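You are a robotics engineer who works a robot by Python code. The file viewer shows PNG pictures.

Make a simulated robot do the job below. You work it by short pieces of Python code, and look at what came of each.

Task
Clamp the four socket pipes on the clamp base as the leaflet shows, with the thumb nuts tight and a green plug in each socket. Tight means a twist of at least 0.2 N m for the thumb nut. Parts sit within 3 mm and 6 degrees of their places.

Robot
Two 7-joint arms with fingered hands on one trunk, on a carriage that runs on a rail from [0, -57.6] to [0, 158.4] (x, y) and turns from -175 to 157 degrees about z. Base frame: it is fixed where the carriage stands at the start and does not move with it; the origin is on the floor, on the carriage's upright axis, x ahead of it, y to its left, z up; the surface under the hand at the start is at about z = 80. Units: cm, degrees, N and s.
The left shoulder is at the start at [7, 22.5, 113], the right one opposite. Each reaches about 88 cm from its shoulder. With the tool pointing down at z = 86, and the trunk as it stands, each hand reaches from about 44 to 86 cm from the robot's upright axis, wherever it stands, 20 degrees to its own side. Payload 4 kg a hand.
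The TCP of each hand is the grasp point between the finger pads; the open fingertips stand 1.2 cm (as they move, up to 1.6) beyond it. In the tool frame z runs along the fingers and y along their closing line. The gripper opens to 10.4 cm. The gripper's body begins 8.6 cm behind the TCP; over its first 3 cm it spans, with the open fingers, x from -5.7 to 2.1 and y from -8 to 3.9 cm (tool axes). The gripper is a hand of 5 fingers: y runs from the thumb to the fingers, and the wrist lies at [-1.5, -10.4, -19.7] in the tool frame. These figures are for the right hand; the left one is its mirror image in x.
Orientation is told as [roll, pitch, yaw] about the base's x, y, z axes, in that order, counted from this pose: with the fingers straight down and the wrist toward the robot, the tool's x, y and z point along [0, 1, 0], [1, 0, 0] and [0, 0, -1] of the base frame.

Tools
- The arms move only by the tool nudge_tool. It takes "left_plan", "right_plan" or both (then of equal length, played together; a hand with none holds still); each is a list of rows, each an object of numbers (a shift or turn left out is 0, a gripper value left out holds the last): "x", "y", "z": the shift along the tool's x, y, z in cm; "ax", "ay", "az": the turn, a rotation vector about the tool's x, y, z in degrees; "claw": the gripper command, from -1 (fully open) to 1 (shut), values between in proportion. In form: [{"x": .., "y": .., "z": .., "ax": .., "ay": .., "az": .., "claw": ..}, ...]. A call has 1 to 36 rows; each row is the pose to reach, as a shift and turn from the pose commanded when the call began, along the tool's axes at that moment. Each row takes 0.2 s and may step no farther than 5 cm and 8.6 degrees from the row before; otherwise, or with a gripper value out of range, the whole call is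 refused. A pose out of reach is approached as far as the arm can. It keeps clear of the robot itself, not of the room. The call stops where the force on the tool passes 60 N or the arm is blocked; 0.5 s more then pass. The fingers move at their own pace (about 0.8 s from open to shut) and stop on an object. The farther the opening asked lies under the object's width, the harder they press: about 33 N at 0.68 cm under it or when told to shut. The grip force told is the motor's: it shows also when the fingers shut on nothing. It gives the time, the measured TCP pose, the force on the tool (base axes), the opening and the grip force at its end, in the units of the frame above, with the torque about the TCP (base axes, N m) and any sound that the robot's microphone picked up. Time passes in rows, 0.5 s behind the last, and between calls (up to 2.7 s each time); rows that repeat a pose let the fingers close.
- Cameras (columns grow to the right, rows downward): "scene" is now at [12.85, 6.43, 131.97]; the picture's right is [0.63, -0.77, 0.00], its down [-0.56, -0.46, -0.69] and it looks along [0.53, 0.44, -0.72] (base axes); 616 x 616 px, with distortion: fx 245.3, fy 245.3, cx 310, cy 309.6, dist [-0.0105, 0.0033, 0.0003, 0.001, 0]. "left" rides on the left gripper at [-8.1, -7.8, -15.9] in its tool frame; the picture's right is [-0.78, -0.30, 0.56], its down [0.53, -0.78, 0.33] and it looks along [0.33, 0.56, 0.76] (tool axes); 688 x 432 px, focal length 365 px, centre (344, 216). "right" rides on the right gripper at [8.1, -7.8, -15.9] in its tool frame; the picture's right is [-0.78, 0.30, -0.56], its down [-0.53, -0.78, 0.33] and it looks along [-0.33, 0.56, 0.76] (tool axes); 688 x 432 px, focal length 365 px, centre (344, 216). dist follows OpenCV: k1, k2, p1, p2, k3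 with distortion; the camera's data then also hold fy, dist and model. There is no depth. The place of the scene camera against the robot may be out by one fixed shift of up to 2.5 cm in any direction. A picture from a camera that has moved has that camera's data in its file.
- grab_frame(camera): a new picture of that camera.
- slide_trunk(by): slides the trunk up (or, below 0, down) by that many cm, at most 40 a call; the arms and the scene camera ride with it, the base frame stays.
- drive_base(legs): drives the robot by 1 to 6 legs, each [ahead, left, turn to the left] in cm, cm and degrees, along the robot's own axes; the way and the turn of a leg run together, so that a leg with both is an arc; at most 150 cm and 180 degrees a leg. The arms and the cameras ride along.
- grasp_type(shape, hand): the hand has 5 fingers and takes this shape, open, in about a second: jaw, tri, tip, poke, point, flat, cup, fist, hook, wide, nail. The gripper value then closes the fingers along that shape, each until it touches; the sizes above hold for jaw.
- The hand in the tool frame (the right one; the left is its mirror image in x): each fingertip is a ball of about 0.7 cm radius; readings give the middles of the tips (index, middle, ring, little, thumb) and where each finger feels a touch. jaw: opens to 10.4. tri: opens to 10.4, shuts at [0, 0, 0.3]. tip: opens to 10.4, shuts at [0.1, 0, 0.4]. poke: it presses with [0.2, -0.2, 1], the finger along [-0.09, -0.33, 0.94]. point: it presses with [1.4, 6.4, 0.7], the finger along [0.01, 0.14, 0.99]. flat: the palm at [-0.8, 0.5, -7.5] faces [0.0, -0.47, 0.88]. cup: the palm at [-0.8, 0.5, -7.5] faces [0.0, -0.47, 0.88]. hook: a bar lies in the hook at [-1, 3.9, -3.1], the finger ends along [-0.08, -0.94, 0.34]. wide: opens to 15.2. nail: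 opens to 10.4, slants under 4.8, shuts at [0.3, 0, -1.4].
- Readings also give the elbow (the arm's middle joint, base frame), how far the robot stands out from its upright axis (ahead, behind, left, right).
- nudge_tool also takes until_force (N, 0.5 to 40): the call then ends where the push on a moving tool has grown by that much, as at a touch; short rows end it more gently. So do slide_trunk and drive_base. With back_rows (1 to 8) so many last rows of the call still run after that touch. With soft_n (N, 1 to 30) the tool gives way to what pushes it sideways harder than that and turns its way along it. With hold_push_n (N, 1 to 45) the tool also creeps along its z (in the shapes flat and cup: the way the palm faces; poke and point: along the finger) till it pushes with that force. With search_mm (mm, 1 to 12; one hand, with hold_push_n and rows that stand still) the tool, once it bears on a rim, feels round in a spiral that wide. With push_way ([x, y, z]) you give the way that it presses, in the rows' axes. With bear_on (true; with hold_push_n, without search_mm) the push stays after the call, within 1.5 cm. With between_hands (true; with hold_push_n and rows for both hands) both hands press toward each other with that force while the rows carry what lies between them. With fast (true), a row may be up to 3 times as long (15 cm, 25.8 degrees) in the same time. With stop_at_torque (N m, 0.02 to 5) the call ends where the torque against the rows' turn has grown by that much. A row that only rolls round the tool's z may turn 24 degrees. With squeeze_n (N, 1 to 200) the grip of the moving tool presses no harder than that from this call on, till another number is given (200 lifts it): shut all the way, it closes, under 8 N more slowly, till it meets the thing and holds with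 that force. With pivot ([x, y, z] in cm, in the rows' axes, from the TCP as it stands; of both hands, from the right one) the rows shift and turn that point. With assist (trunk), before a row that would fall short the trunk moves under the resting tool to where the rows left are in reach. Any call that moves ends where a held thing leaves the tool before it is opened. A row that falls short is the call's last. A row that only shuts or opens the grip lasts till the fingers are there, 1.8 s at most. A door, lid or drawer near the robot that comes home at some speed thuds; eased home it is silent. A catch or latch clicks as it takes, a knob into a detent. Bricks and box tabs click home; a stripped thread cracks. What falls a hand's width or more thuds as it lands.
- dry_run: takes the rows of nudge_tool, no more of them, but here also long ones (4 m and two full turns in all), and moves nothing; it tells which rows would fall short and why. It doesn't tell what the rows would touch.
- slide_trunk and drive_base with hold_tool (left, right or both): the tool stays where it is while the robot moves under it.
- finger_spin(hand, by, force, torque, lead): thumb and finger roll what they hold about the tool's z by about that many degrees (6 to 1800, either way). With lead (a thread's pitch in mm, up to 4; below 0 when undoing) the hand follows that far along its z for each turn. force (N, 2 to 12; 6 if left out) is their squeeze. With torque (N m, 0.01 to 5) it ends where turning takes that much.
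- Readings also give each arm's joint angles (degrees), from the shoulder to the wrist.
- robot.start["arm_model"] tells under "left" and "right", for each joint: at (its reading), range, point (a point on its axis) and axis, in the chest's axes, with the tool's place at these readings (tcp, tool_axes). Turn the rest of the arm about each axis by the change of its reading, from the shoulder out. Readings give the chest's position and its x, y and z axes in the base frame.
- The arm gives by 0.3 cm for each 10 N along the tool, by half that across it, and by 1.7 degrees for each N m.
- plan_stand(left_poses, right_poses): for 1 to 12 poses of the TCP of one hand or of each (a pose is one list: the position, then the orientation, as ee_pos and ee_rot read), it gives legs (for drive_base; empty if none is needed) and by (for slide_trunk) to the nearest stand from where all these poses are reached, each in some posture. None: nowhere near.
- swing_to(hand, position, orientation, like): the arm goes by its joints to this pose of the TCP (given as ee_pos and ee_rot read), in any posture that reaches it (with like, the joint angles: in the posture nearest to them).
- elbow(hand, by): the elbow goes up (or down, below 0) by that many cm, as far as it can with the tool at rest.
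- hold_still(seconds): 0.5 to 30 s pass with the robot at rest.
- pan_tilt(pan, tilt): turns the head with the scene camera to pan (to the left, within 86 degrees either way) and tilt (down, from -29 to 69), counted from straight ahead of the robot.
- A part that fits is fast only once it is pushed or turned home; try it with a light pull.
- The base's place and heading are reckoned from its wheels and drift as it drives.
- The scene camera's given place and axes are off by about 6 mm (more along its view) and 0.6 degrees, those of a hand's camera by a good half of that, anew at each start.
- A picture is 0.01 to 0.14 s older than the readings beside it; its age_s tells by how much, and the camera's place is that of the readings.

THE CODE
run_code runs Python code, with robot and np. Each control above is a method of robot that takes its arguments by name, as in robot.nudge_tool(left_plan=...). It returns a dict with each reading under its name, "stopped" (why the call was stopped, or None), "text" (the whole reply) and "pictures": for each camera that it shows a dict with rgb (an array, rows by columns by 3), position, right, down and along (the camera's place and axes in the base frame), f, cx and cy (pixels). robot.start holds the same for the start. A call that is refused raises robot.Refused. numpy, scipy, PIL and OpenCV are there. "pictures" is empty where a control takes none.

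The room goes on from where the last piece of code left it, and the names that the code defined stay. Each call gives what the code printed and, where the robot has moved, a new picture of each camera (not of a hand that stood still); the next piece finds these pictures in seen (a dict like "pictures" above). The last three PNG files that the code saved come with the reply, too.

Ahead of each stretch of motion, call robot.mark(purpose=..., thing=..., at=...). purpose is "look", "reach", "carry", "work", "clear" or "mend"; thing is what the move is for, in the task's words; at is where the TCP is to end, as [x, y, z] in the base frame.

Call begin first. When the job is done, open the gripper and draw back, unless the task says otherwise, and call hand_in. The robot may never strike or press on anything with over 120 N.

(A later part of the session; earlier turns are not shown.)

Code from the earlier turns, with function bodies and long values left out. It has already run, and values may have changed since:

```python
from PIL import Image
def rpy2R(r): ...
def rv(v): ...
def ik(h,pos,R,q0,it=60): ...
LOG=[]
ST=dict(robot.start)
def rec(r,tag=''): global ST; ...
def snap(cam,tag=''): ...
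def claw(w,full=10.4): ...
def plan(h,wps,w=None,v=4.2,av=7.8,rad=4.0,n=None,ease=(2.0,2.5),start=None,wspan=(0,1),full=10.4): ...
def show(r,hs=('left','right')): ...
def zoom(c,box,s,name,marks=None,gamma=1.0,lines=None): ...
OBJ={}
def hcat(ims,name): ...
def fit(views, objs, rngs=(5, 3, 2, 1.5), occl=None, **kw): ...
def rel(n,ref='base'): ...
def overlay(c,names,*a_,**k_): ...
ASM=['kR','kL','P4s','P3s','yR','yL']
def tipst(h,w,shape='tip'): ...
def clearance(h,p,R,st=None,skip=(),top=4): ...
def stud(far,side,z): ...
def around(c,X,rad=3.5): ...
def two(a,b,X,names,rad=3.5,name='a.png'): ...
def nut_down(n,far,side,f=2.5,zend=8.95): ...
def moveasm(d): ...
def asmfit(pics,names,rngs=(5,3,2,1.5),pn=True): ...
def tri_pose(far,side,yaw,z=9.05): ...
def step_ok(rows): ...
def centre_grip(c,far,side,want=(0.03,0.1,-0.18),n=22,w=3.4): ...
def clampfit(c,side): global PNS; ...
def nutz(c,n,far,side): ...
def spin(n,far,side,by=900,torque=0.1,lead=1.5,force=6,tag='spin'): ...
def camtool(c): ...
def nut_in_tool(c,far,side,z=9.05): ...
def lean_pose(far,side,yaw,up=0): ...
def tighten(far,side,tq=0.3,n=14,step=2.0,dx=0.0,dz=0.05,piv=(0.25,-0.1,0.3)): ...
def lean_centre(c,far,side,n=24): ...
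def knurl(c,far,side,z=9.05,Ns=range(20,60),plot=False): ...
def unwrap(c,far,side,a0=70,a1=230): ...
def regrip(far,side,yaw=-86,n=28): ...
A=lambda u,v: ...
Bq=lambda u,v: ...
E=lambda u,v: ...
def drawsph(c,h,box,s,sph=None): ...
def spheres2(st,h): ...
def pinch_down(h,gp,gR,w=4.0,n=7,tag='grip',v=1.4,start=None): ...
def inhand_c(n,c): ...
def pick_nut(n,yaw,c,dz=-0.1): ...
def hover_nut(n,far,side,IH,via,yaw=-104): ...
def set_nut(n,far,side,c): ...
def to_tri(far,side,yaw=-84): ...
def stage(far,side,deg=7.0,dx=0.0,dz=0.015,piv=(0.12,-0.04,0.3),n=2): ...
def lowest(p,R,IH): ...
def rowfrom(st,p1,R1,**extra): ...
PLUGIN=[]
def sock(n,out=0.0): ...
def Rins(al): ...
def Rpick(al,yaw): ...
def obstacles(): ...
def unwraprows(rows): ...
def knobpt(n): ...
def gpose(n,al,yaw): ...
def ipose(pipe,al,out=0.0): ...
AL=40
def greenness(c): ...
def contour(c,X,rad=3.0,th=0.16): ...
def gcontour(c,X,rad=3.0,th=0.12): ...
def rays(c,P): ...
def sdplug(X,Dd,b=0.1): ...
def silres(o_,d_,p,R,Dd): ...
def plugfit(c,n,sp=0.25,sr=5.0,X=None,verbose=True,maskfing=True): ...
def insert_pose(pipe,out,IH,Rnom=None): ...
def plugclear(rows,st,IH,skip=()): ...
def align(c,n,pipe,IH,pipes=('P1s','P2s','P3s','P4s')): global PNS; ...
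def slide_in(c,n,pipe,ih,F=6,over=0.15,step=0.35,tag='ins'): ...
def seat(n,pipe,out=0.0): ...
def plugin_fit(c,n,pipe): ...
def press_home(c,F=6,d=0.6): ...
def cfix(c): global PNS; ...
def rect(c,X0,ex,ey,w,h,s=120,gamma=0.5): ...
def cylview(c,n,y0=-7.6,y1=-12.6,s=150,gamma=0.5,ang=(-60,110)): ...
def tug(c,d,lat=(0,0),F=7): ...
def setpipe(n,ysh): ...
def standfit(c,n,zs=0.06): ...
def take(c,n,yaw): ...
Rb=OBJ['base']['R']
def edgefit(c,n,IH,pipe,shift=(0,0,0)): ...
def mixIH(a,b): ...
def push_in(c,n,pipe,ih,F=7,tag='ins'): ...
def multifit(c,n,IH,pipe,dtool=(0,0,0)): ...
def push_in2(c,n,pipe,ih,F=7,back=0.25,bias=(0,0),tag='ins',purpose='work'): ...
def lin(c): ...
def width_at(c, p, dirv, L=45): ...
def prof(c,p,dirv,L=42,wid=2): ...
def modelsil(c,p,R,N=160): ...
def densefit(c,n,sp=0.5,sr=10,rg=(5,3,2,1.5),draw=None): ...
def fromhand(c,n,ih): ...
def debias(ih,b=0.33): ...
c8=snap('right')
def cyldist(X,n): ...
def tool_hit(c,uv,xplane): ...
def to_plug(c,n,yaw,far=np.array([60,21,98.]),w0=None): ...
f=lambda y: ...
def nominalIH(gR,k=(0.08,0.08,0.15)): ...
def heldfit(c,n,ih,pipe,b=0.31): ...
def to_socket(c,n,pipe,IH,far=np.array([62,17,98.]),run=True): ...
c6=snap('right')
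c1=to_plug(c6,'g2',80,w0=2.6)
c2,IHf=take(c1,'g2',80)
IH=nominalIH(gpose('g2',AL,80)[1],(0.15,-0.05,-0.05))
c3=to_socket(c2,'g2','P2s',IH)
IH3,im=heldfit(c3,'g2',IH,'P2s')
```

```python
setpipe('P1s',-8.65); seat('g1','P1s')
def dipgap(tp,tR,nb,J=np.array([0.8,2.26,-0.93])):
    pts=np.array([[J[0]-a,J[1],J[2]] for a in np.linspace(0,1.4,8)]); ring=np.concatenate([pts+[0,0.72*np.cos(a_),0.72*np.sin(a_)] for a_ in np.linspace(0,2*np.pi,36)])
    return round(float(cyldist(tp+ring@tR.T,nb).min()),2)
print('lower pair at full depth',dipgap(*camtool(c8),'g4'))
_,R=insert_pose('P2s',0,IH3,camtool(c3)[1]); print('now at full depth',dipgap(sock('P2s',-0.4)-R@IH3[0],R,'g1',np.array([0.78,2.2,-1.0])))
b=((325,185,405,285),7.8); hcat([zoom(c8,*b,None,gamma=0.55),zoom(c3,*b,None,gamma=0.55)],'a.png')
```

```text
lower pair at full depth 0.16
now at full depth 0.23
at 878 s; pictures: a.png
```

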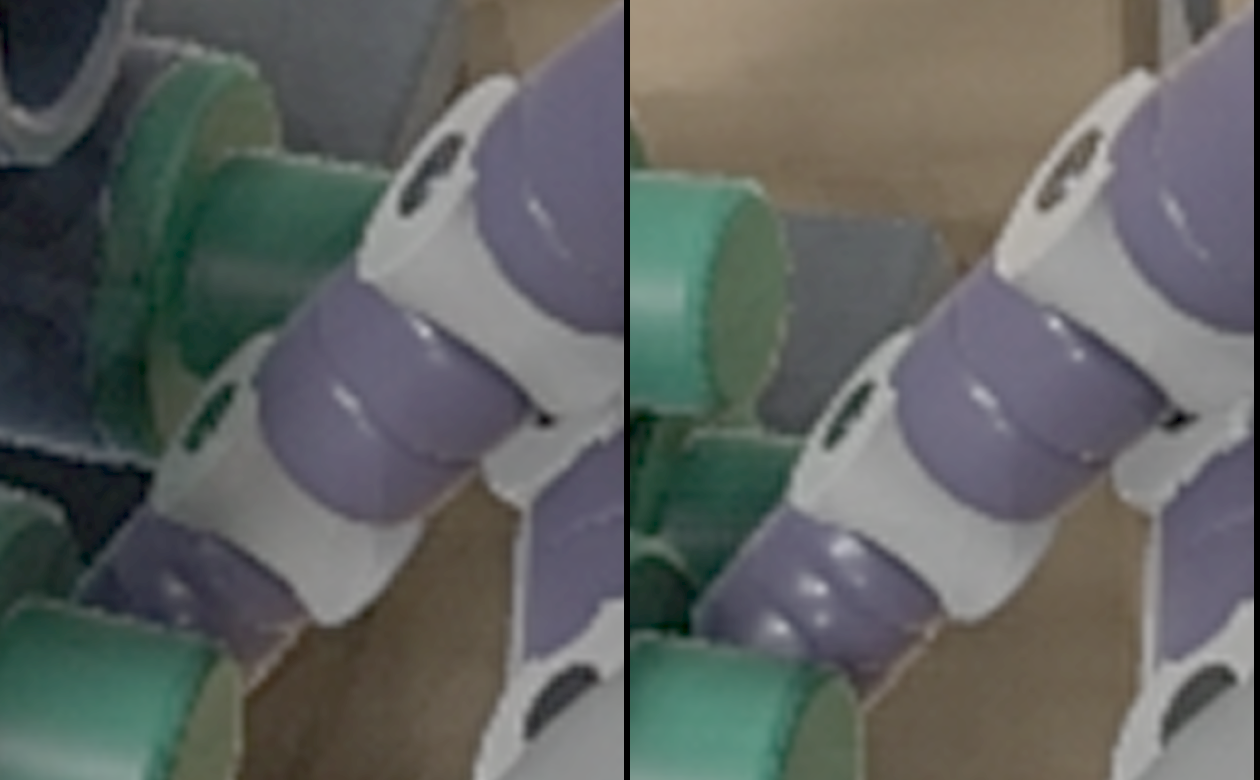

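```python
r=push_in2(c3,'g2','P2s',IH3,back=0.001)
c4=snap('right'); cfix(c4); tp,tR=camtool(c4); print('by hand',(Rb.T@(tp+tR@IH3[0]-OBJ['base']['p'])).round(2),np.round(ST['right_fingertips'],2)[[0,4]].tolist())
b=around(c4,sock('P2s',1),3.2)
hcat([np.vstack([cylview(c3,'P2s',ang=(-10,130)),cylview(c4,'P2s',ang=(-10,130)),cylview(c4,'P1s',ang=(-30,120))]),zoom(c4,*b,None,gamma=0.55)],'a.png')
```

```text
15 rows t 881.7 stopped: stopped in row 15 (right hand): the force on the tool changed by as much as was asked; the commanded pose now lies on the row's line, as far along as the tool got
right [42.83, 14.78, 86.63] [50.9, 0.2, -13.9] F [-1.2, -1.5, 0.0] T [-0.01, 0.0, -0.02] w 1.38 g 9.9 q [57.7, 87.1, -91.8, 135.6, 1.0, -21.4, 136.0]
   right_touch : [[0.18, 0.9, 0.35], None, None, None, [0.1, -1.0, 0.24]]
   right joints allow a turn about the tool's z of : [120.0, 0.0]
   heard : snap
   stopped in row 15 (right hand) : the force on the tool changed by as much as was asked; the commanded pose now lies on the row's line, as far along as the tool got
F in base axes [-0.8 -1.7 -0. ]
(636, 0.42011407708597215) [ 0.09  0.12 -0.02  0.05  0.02 -0.1 ]
by hand [-2.03 -9.9   5.34] [[0.11, 1.31, 0.47], [-0.06, -1.43, 0.17]]
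at 882 s; pictures: scene, right, a.png
```

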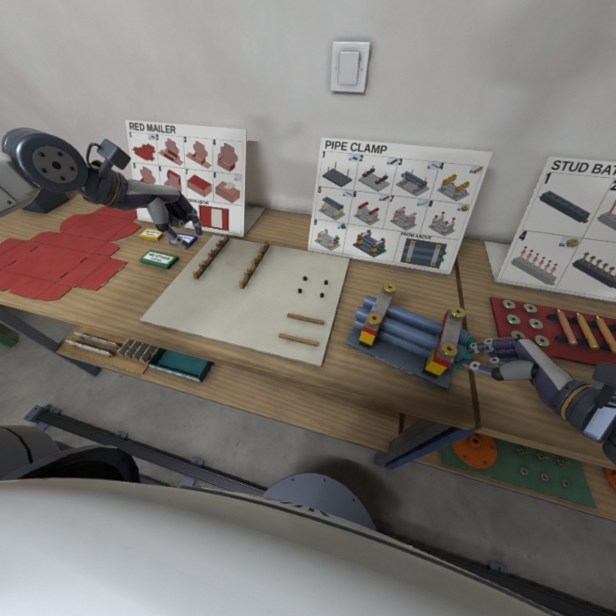

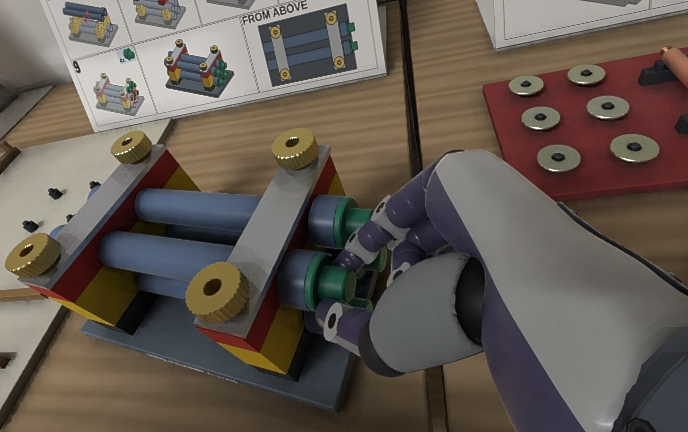

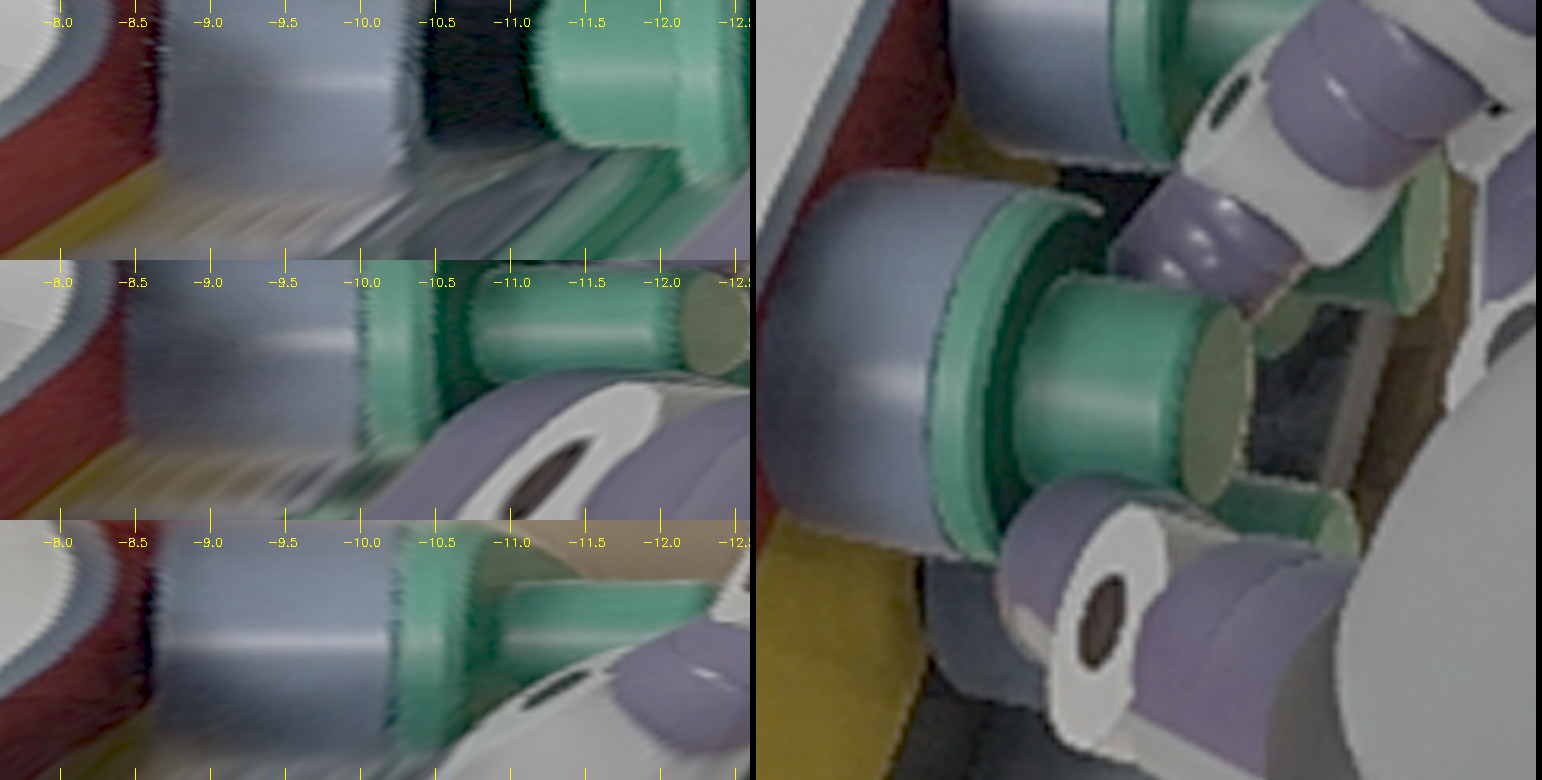

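```python
PLUGIN.append('g2'); setpipe('P2s',-8.45); seat('g2','P2s')
r=tug(c4,0.38,(0,0))
c5=snap('right'); cfix(c5); print((Rb.T@(camtool(c5)[0]-camtool(c4)[0])).round(2))
Image.fromarray(np.vstack([np.hstack([cylview(c,'P2s',ang=(-10,130)),cylview(c,'P1s',ang=(-30,120))]) for c in(c4,c5)])).save('a.png')
```

```text
t 882.9 stopped: None
right [42.88, 14.5, 86.63] [50.9, 0.2, -13.8] F [0.7, -0.6, -0.2] T [-0.04, 0.01, 0.02] w 1.38 g 10.1 q [57.5, 87.7, -91.8, 135.5, 0.7, -20.6, 136.2]
   right_touch : [[0.16, 0.91, 0.27], None, None, None, [0.06, -0.86, 0.18]]
   right joints allow a turn about the tool's z of : [170.0, 0.0]
F in base axes [ 0.8 -0.4 -0.2]
(640, 0.42586117973964593) [-0.08  0.03  0.02  0.11  0.06 -0.06]
[-0.02 -0.24 -0.03]
at 883 s; pictures: scene, a.png
```

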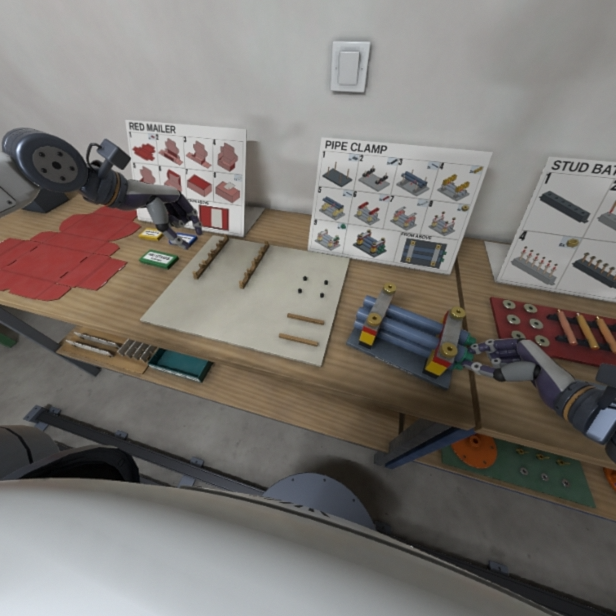

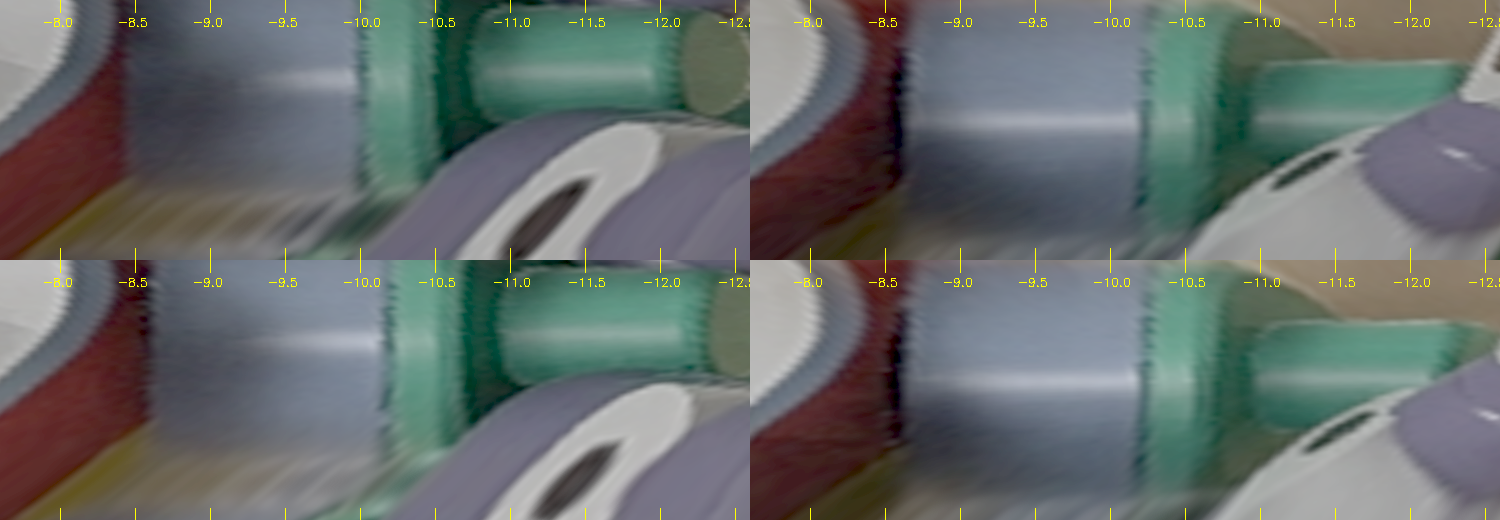

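```python
setpipe('P2s',-8.6); seat('g2','P2s')
st=camtool(c5); bo=-Rb[:,1]
endp=np.array([48.5,5.0,93.5]); endR=rpy2R([46,0,-3])
rows=[{'claw':claw(2.5)}]+plan('right',[(st[0]+bo*3.6+[0,0,0.2],st[1]),(endp,endR)],start=st,rad=2.5,w=6.0,wspan=(0.55,1.0))
t=robot.dry_run(right_plan=rows)['text']
cl_=[clearance('right',st[0]+st[1]@np.array([r.get(a,0) for a in'xyz']),st[1]@rv([r.get(a,0) for a in('ax','ay','az')]),top=1)[0][:2] for r in rows]
print(len(rows),t[:22],cl_,[r.get('claw') for r in rows]); assert t.startswith('every') and min(d for d,_ in cl_[3:])>2.2
robot.mark(purpose='clear',thing='green plug',at=[float(a) for a in endp])
r=rec(robot.nudge_tool(right_plan=rows),'final'); show(r,('right',))
cF=snap('right'); cfix(cF); cS=snap('scene')
b=around(cF,(sock('P1s')+sock('P4s'))/2,7)
hcat([overlay(cF,PLUGIN+ASM+['base'],*b,save=False),zoom(cF,*b,None,gamma=0.65)],'a.png')
Image.fromarray(np.vstack([np.hstack([cylview(cF,a,ang=(-30,120)),cylview(cF,b_,ang=(-30,120))]) for a,b_ in(('P2s','P1s'),('P4s','P3s'))])).save('b.png')
```

```text
7 every row is in reach
 [(-0.44, 'g1k'), (0.04, 'g2k'), (2.55, 'g1k'), (4.13, 'g1k'), (6.49, 'g1k'), (8.13, 'g1k'), (8.77, 'g1k')] [0.5192307692307693, None, None, None, 0.5042735042735045, 0.17521367521367526, -0.15384615384615374]
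t 886.1 stopped: None
right [48.53, 4.97, 93.67] [45.9, -0.4, -2.9] F [-0.2, 0.0, 0.0] T [-0.01, 0.0, 0.01] w 6.01 g 0.1 q [41.3, 92.2, -54.3, 116.5, 116.1, -25.3, 22.9]
   right joints allow a turn about the tool's z of : [0.0, 0.0]
(493, 0.41684516681133066) [ 0.06 -0.01  0.    0.13  0.12  0.02]
at 886 s; pictures: scene, right, a.png, b.png
```

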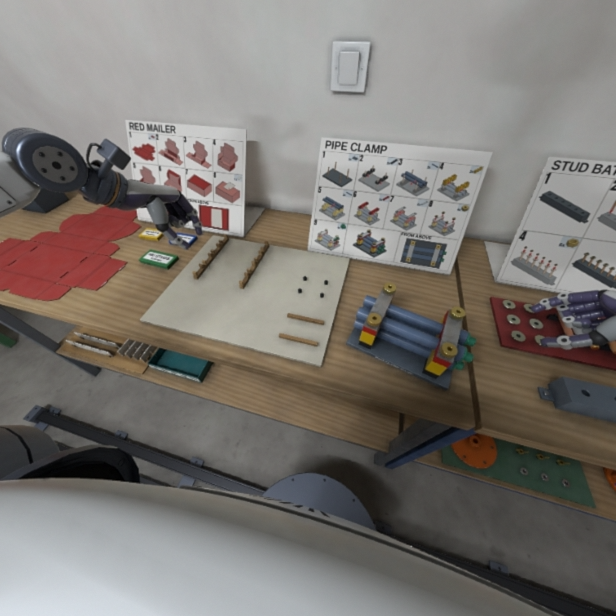

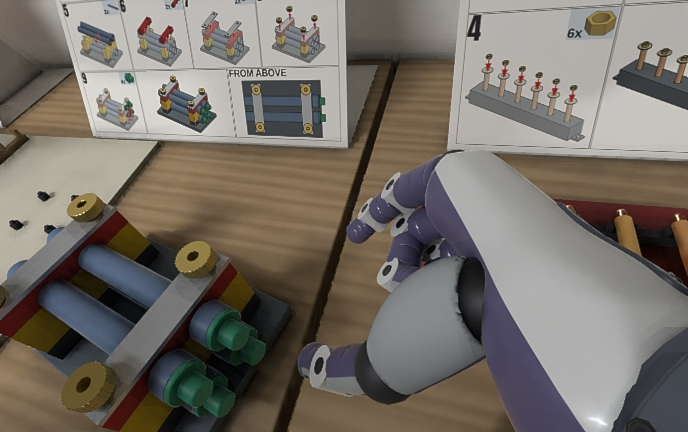

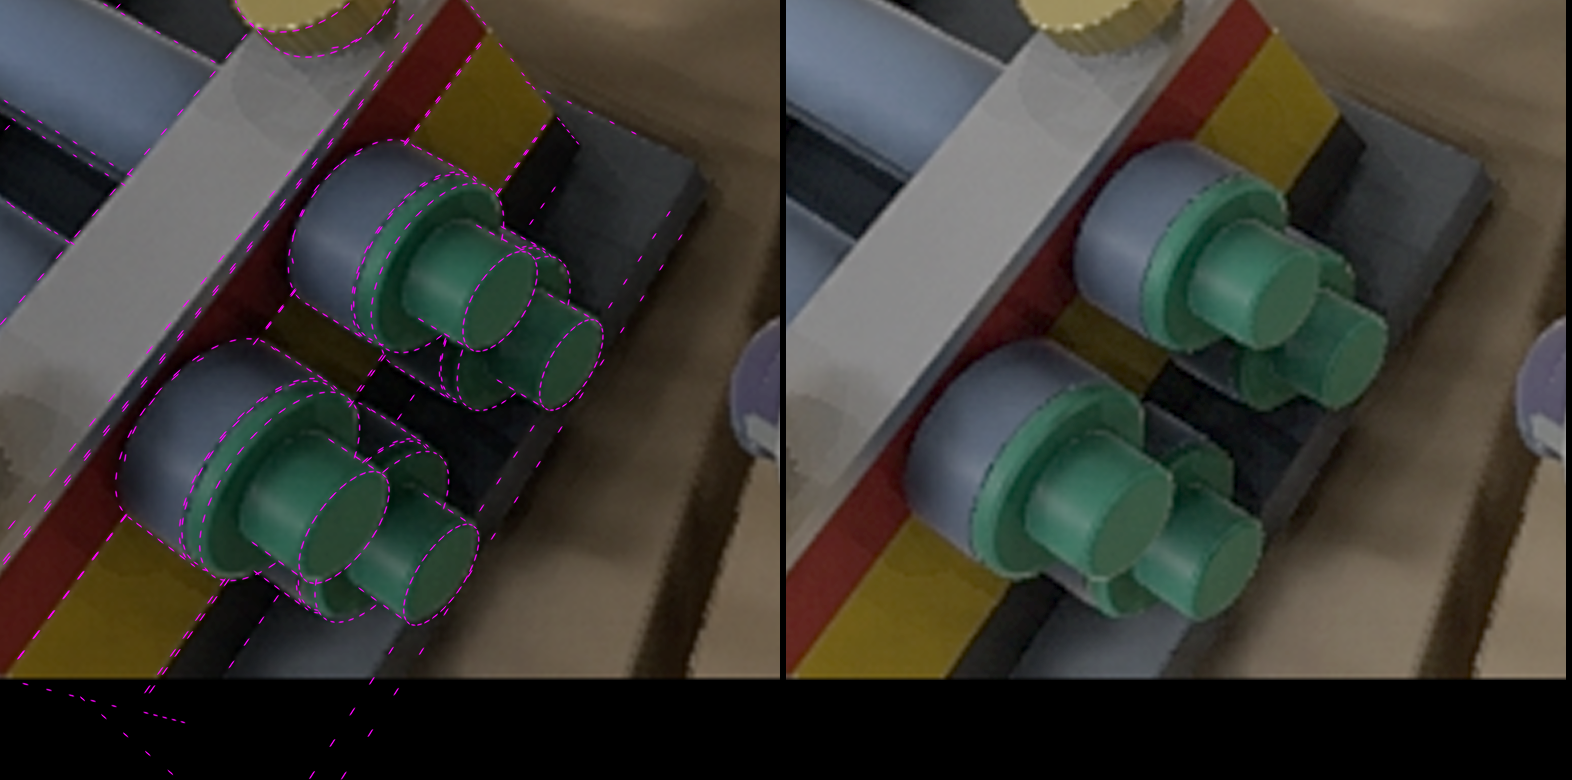

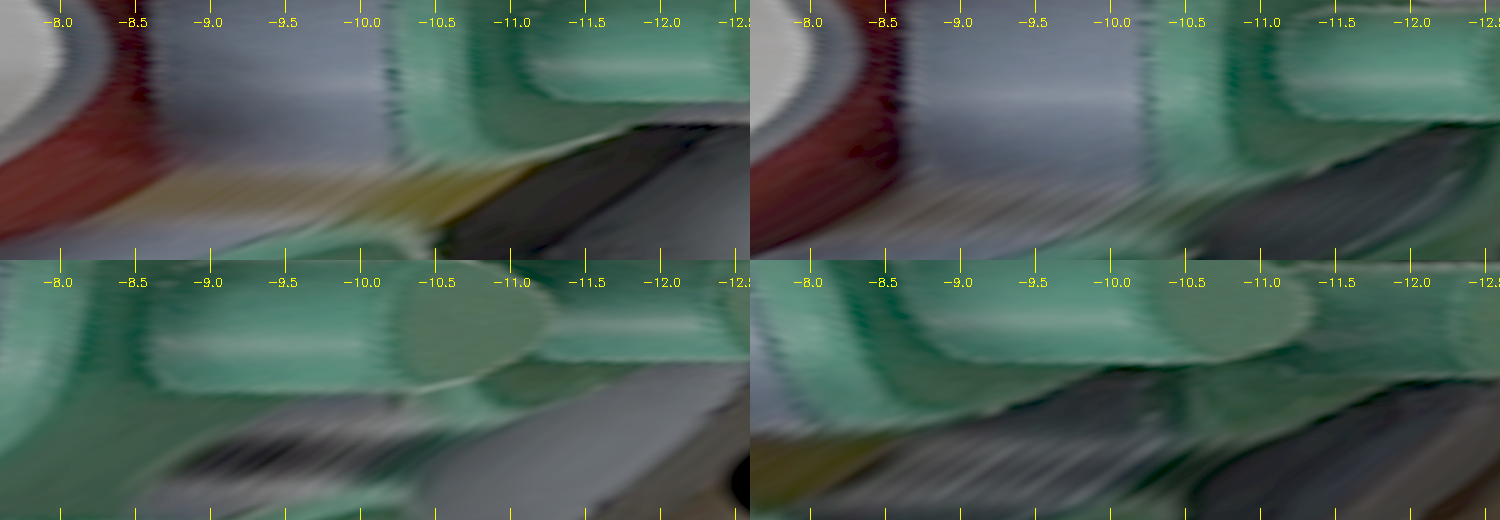

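```python
for n,pp in (('g4','P3s'),('g3','P4s'),('g1','P1s'),('g2','P2s')):
    fit([(cF,[n])],{n:np.array([0.03,0.2,0.02,0.5,0.5,0.5])},rngs=(3,2,1.5),occl=ASM+['base']+PLUGIN)
    print(n,pp,'flange at',rel(n)[0].round(2),'axis',(Rb.T@OBJ[n]['R'][:,2]).round(3))
print(ST['right_elbow'],ST['left_elbow'],ST['left_width'],ST['right_width'])
sc=[c for c in LOG if c['cam']=='scene']; print([(c['id'],np.round(c['position'],0).tolist(),np.round(c['along'],2).tolist()) for c in sc][:14])
same=[c for c in sc if np.linalg.norm(np.array(c['position'])-cS['position'])<1.2 and np.dot(c['along'],cS['along'])>0.999]
c0=same[0]; print(c0['id'])
hcat([zoom(c,(0,130,616,470),1.3,None) for c in (c0,cS)],'a.png')
hcat([zoom(c,(330,230,616,440),2.7,None) for c in (c0,cS)],'b.png')
zoom(LOG[230],(0,50,688,230),2.3,'c.png')
```

```text
g4 P3s flange at [  2.02 -10.08   1.88] axis [-0. -1.  0.]
g3 P4s flange at [ -1.98 -10.13   1.87] axis [ 0.01 -1.    0.  ]
g1 P1s flange at [  1.97 -10.17   5.47] axis [-0. -1. -0.]
g2 P2s flange at [ -2.04 -10.13   5.47] axis [ 0. -1. -0.]
[8.35, -21.2, 112.76] [8.91, 91.85, 112.99] 3.69 6.01
[(0, [13.0, 6.0, 132.0], [0.53, 0.44, -0.72]), (5, [14.0, 38.0, 131.0], [0.6, 0.16, -0.79]), (8, [14.0, 38.0, 131.0], [0.6, 0.16, -0.79]), (82, [14.0, 38.0, 131.0], [0.6, 0.16, -0.79]), (93, [14.0, 38.0, 131.0], [0.6, 0.16, -0.79]), (96, [14.0, 38.0, 131.0], [0.6, 0.16, -0.79]), (231, [14.0, 38.0, 131.0], [0.6, 0.16, -0.79]), (234, [14.0, 38.0, 131.0], [0.6, 0.16, -0.79]), (248, [14.0, 38.0, 131.0], [0.6, 0.16, -0.79]), (255, [14.0, 38.0, 131.0], [0.6, 0.16, -0.79]), (269, [14.0, 38.0, 131.0], [0.6, 0.16, -0.79])]
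5
at 886 s; pictures: a.png, b.png, c.png
```

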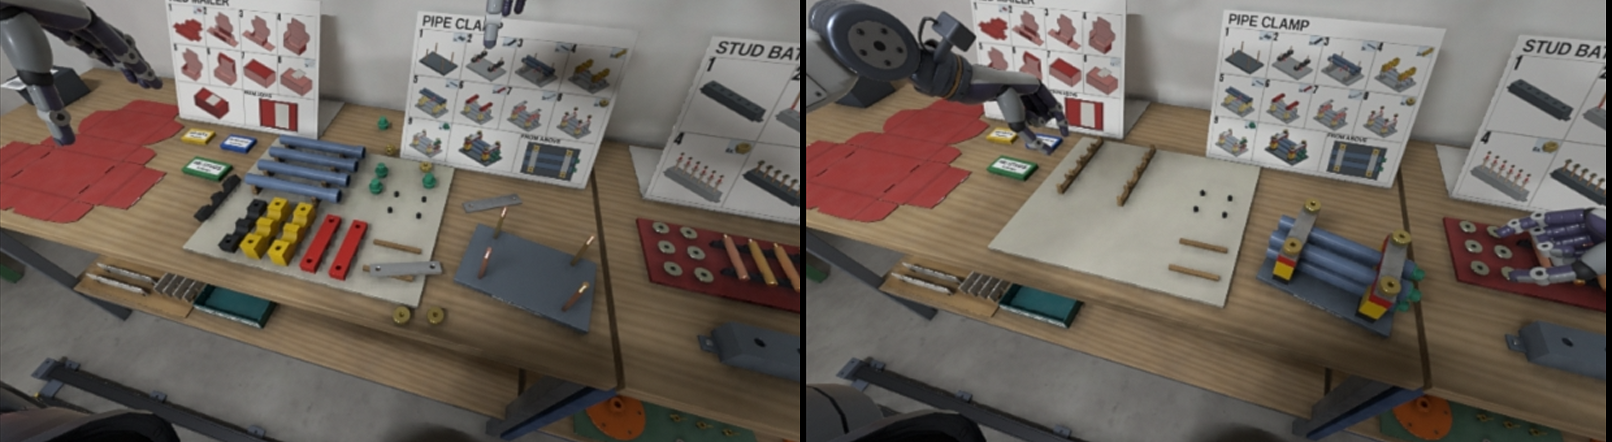

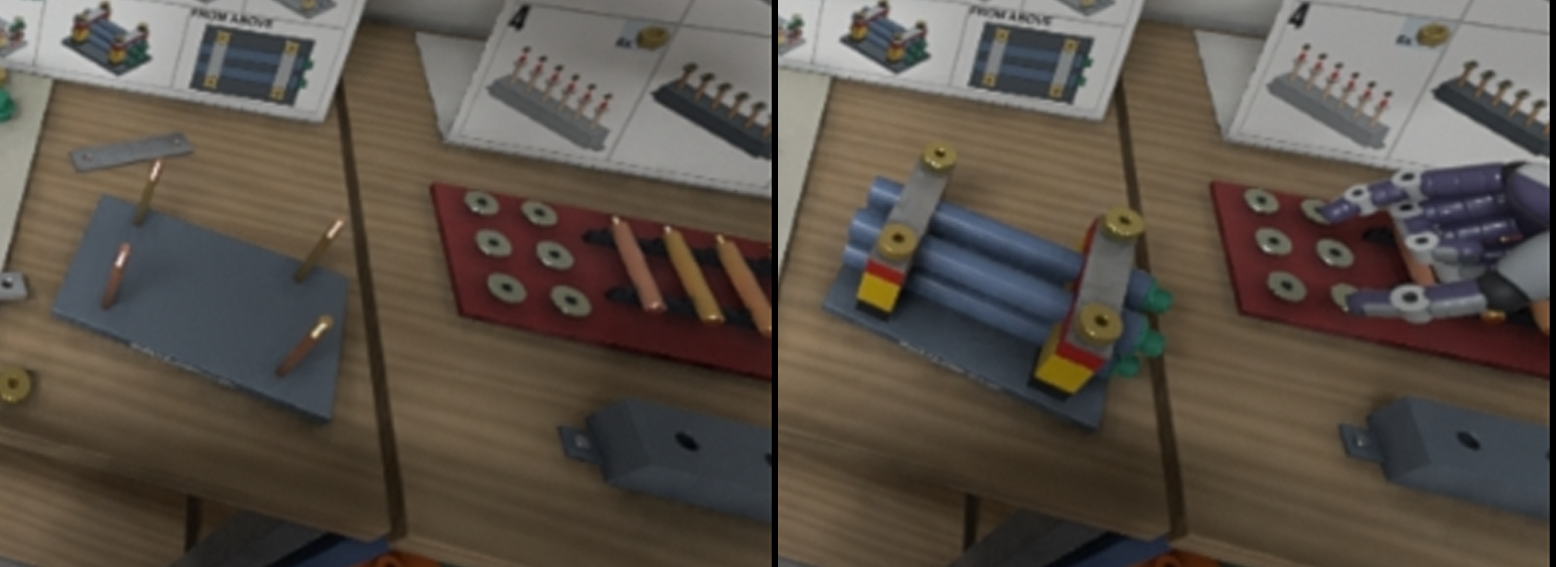

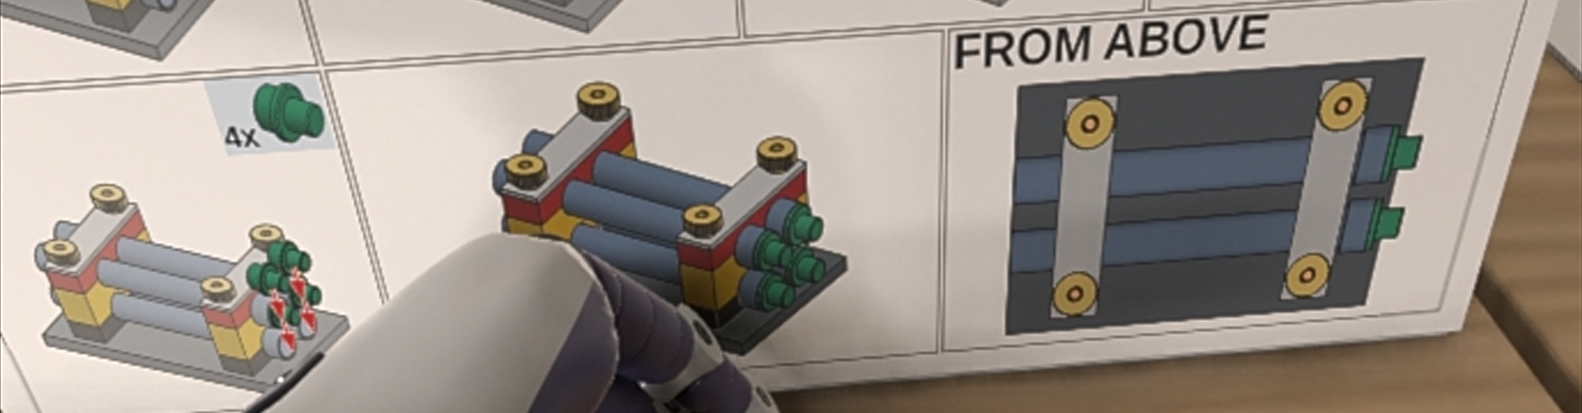

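Request:
hand_in()

```text
Handed in.
```

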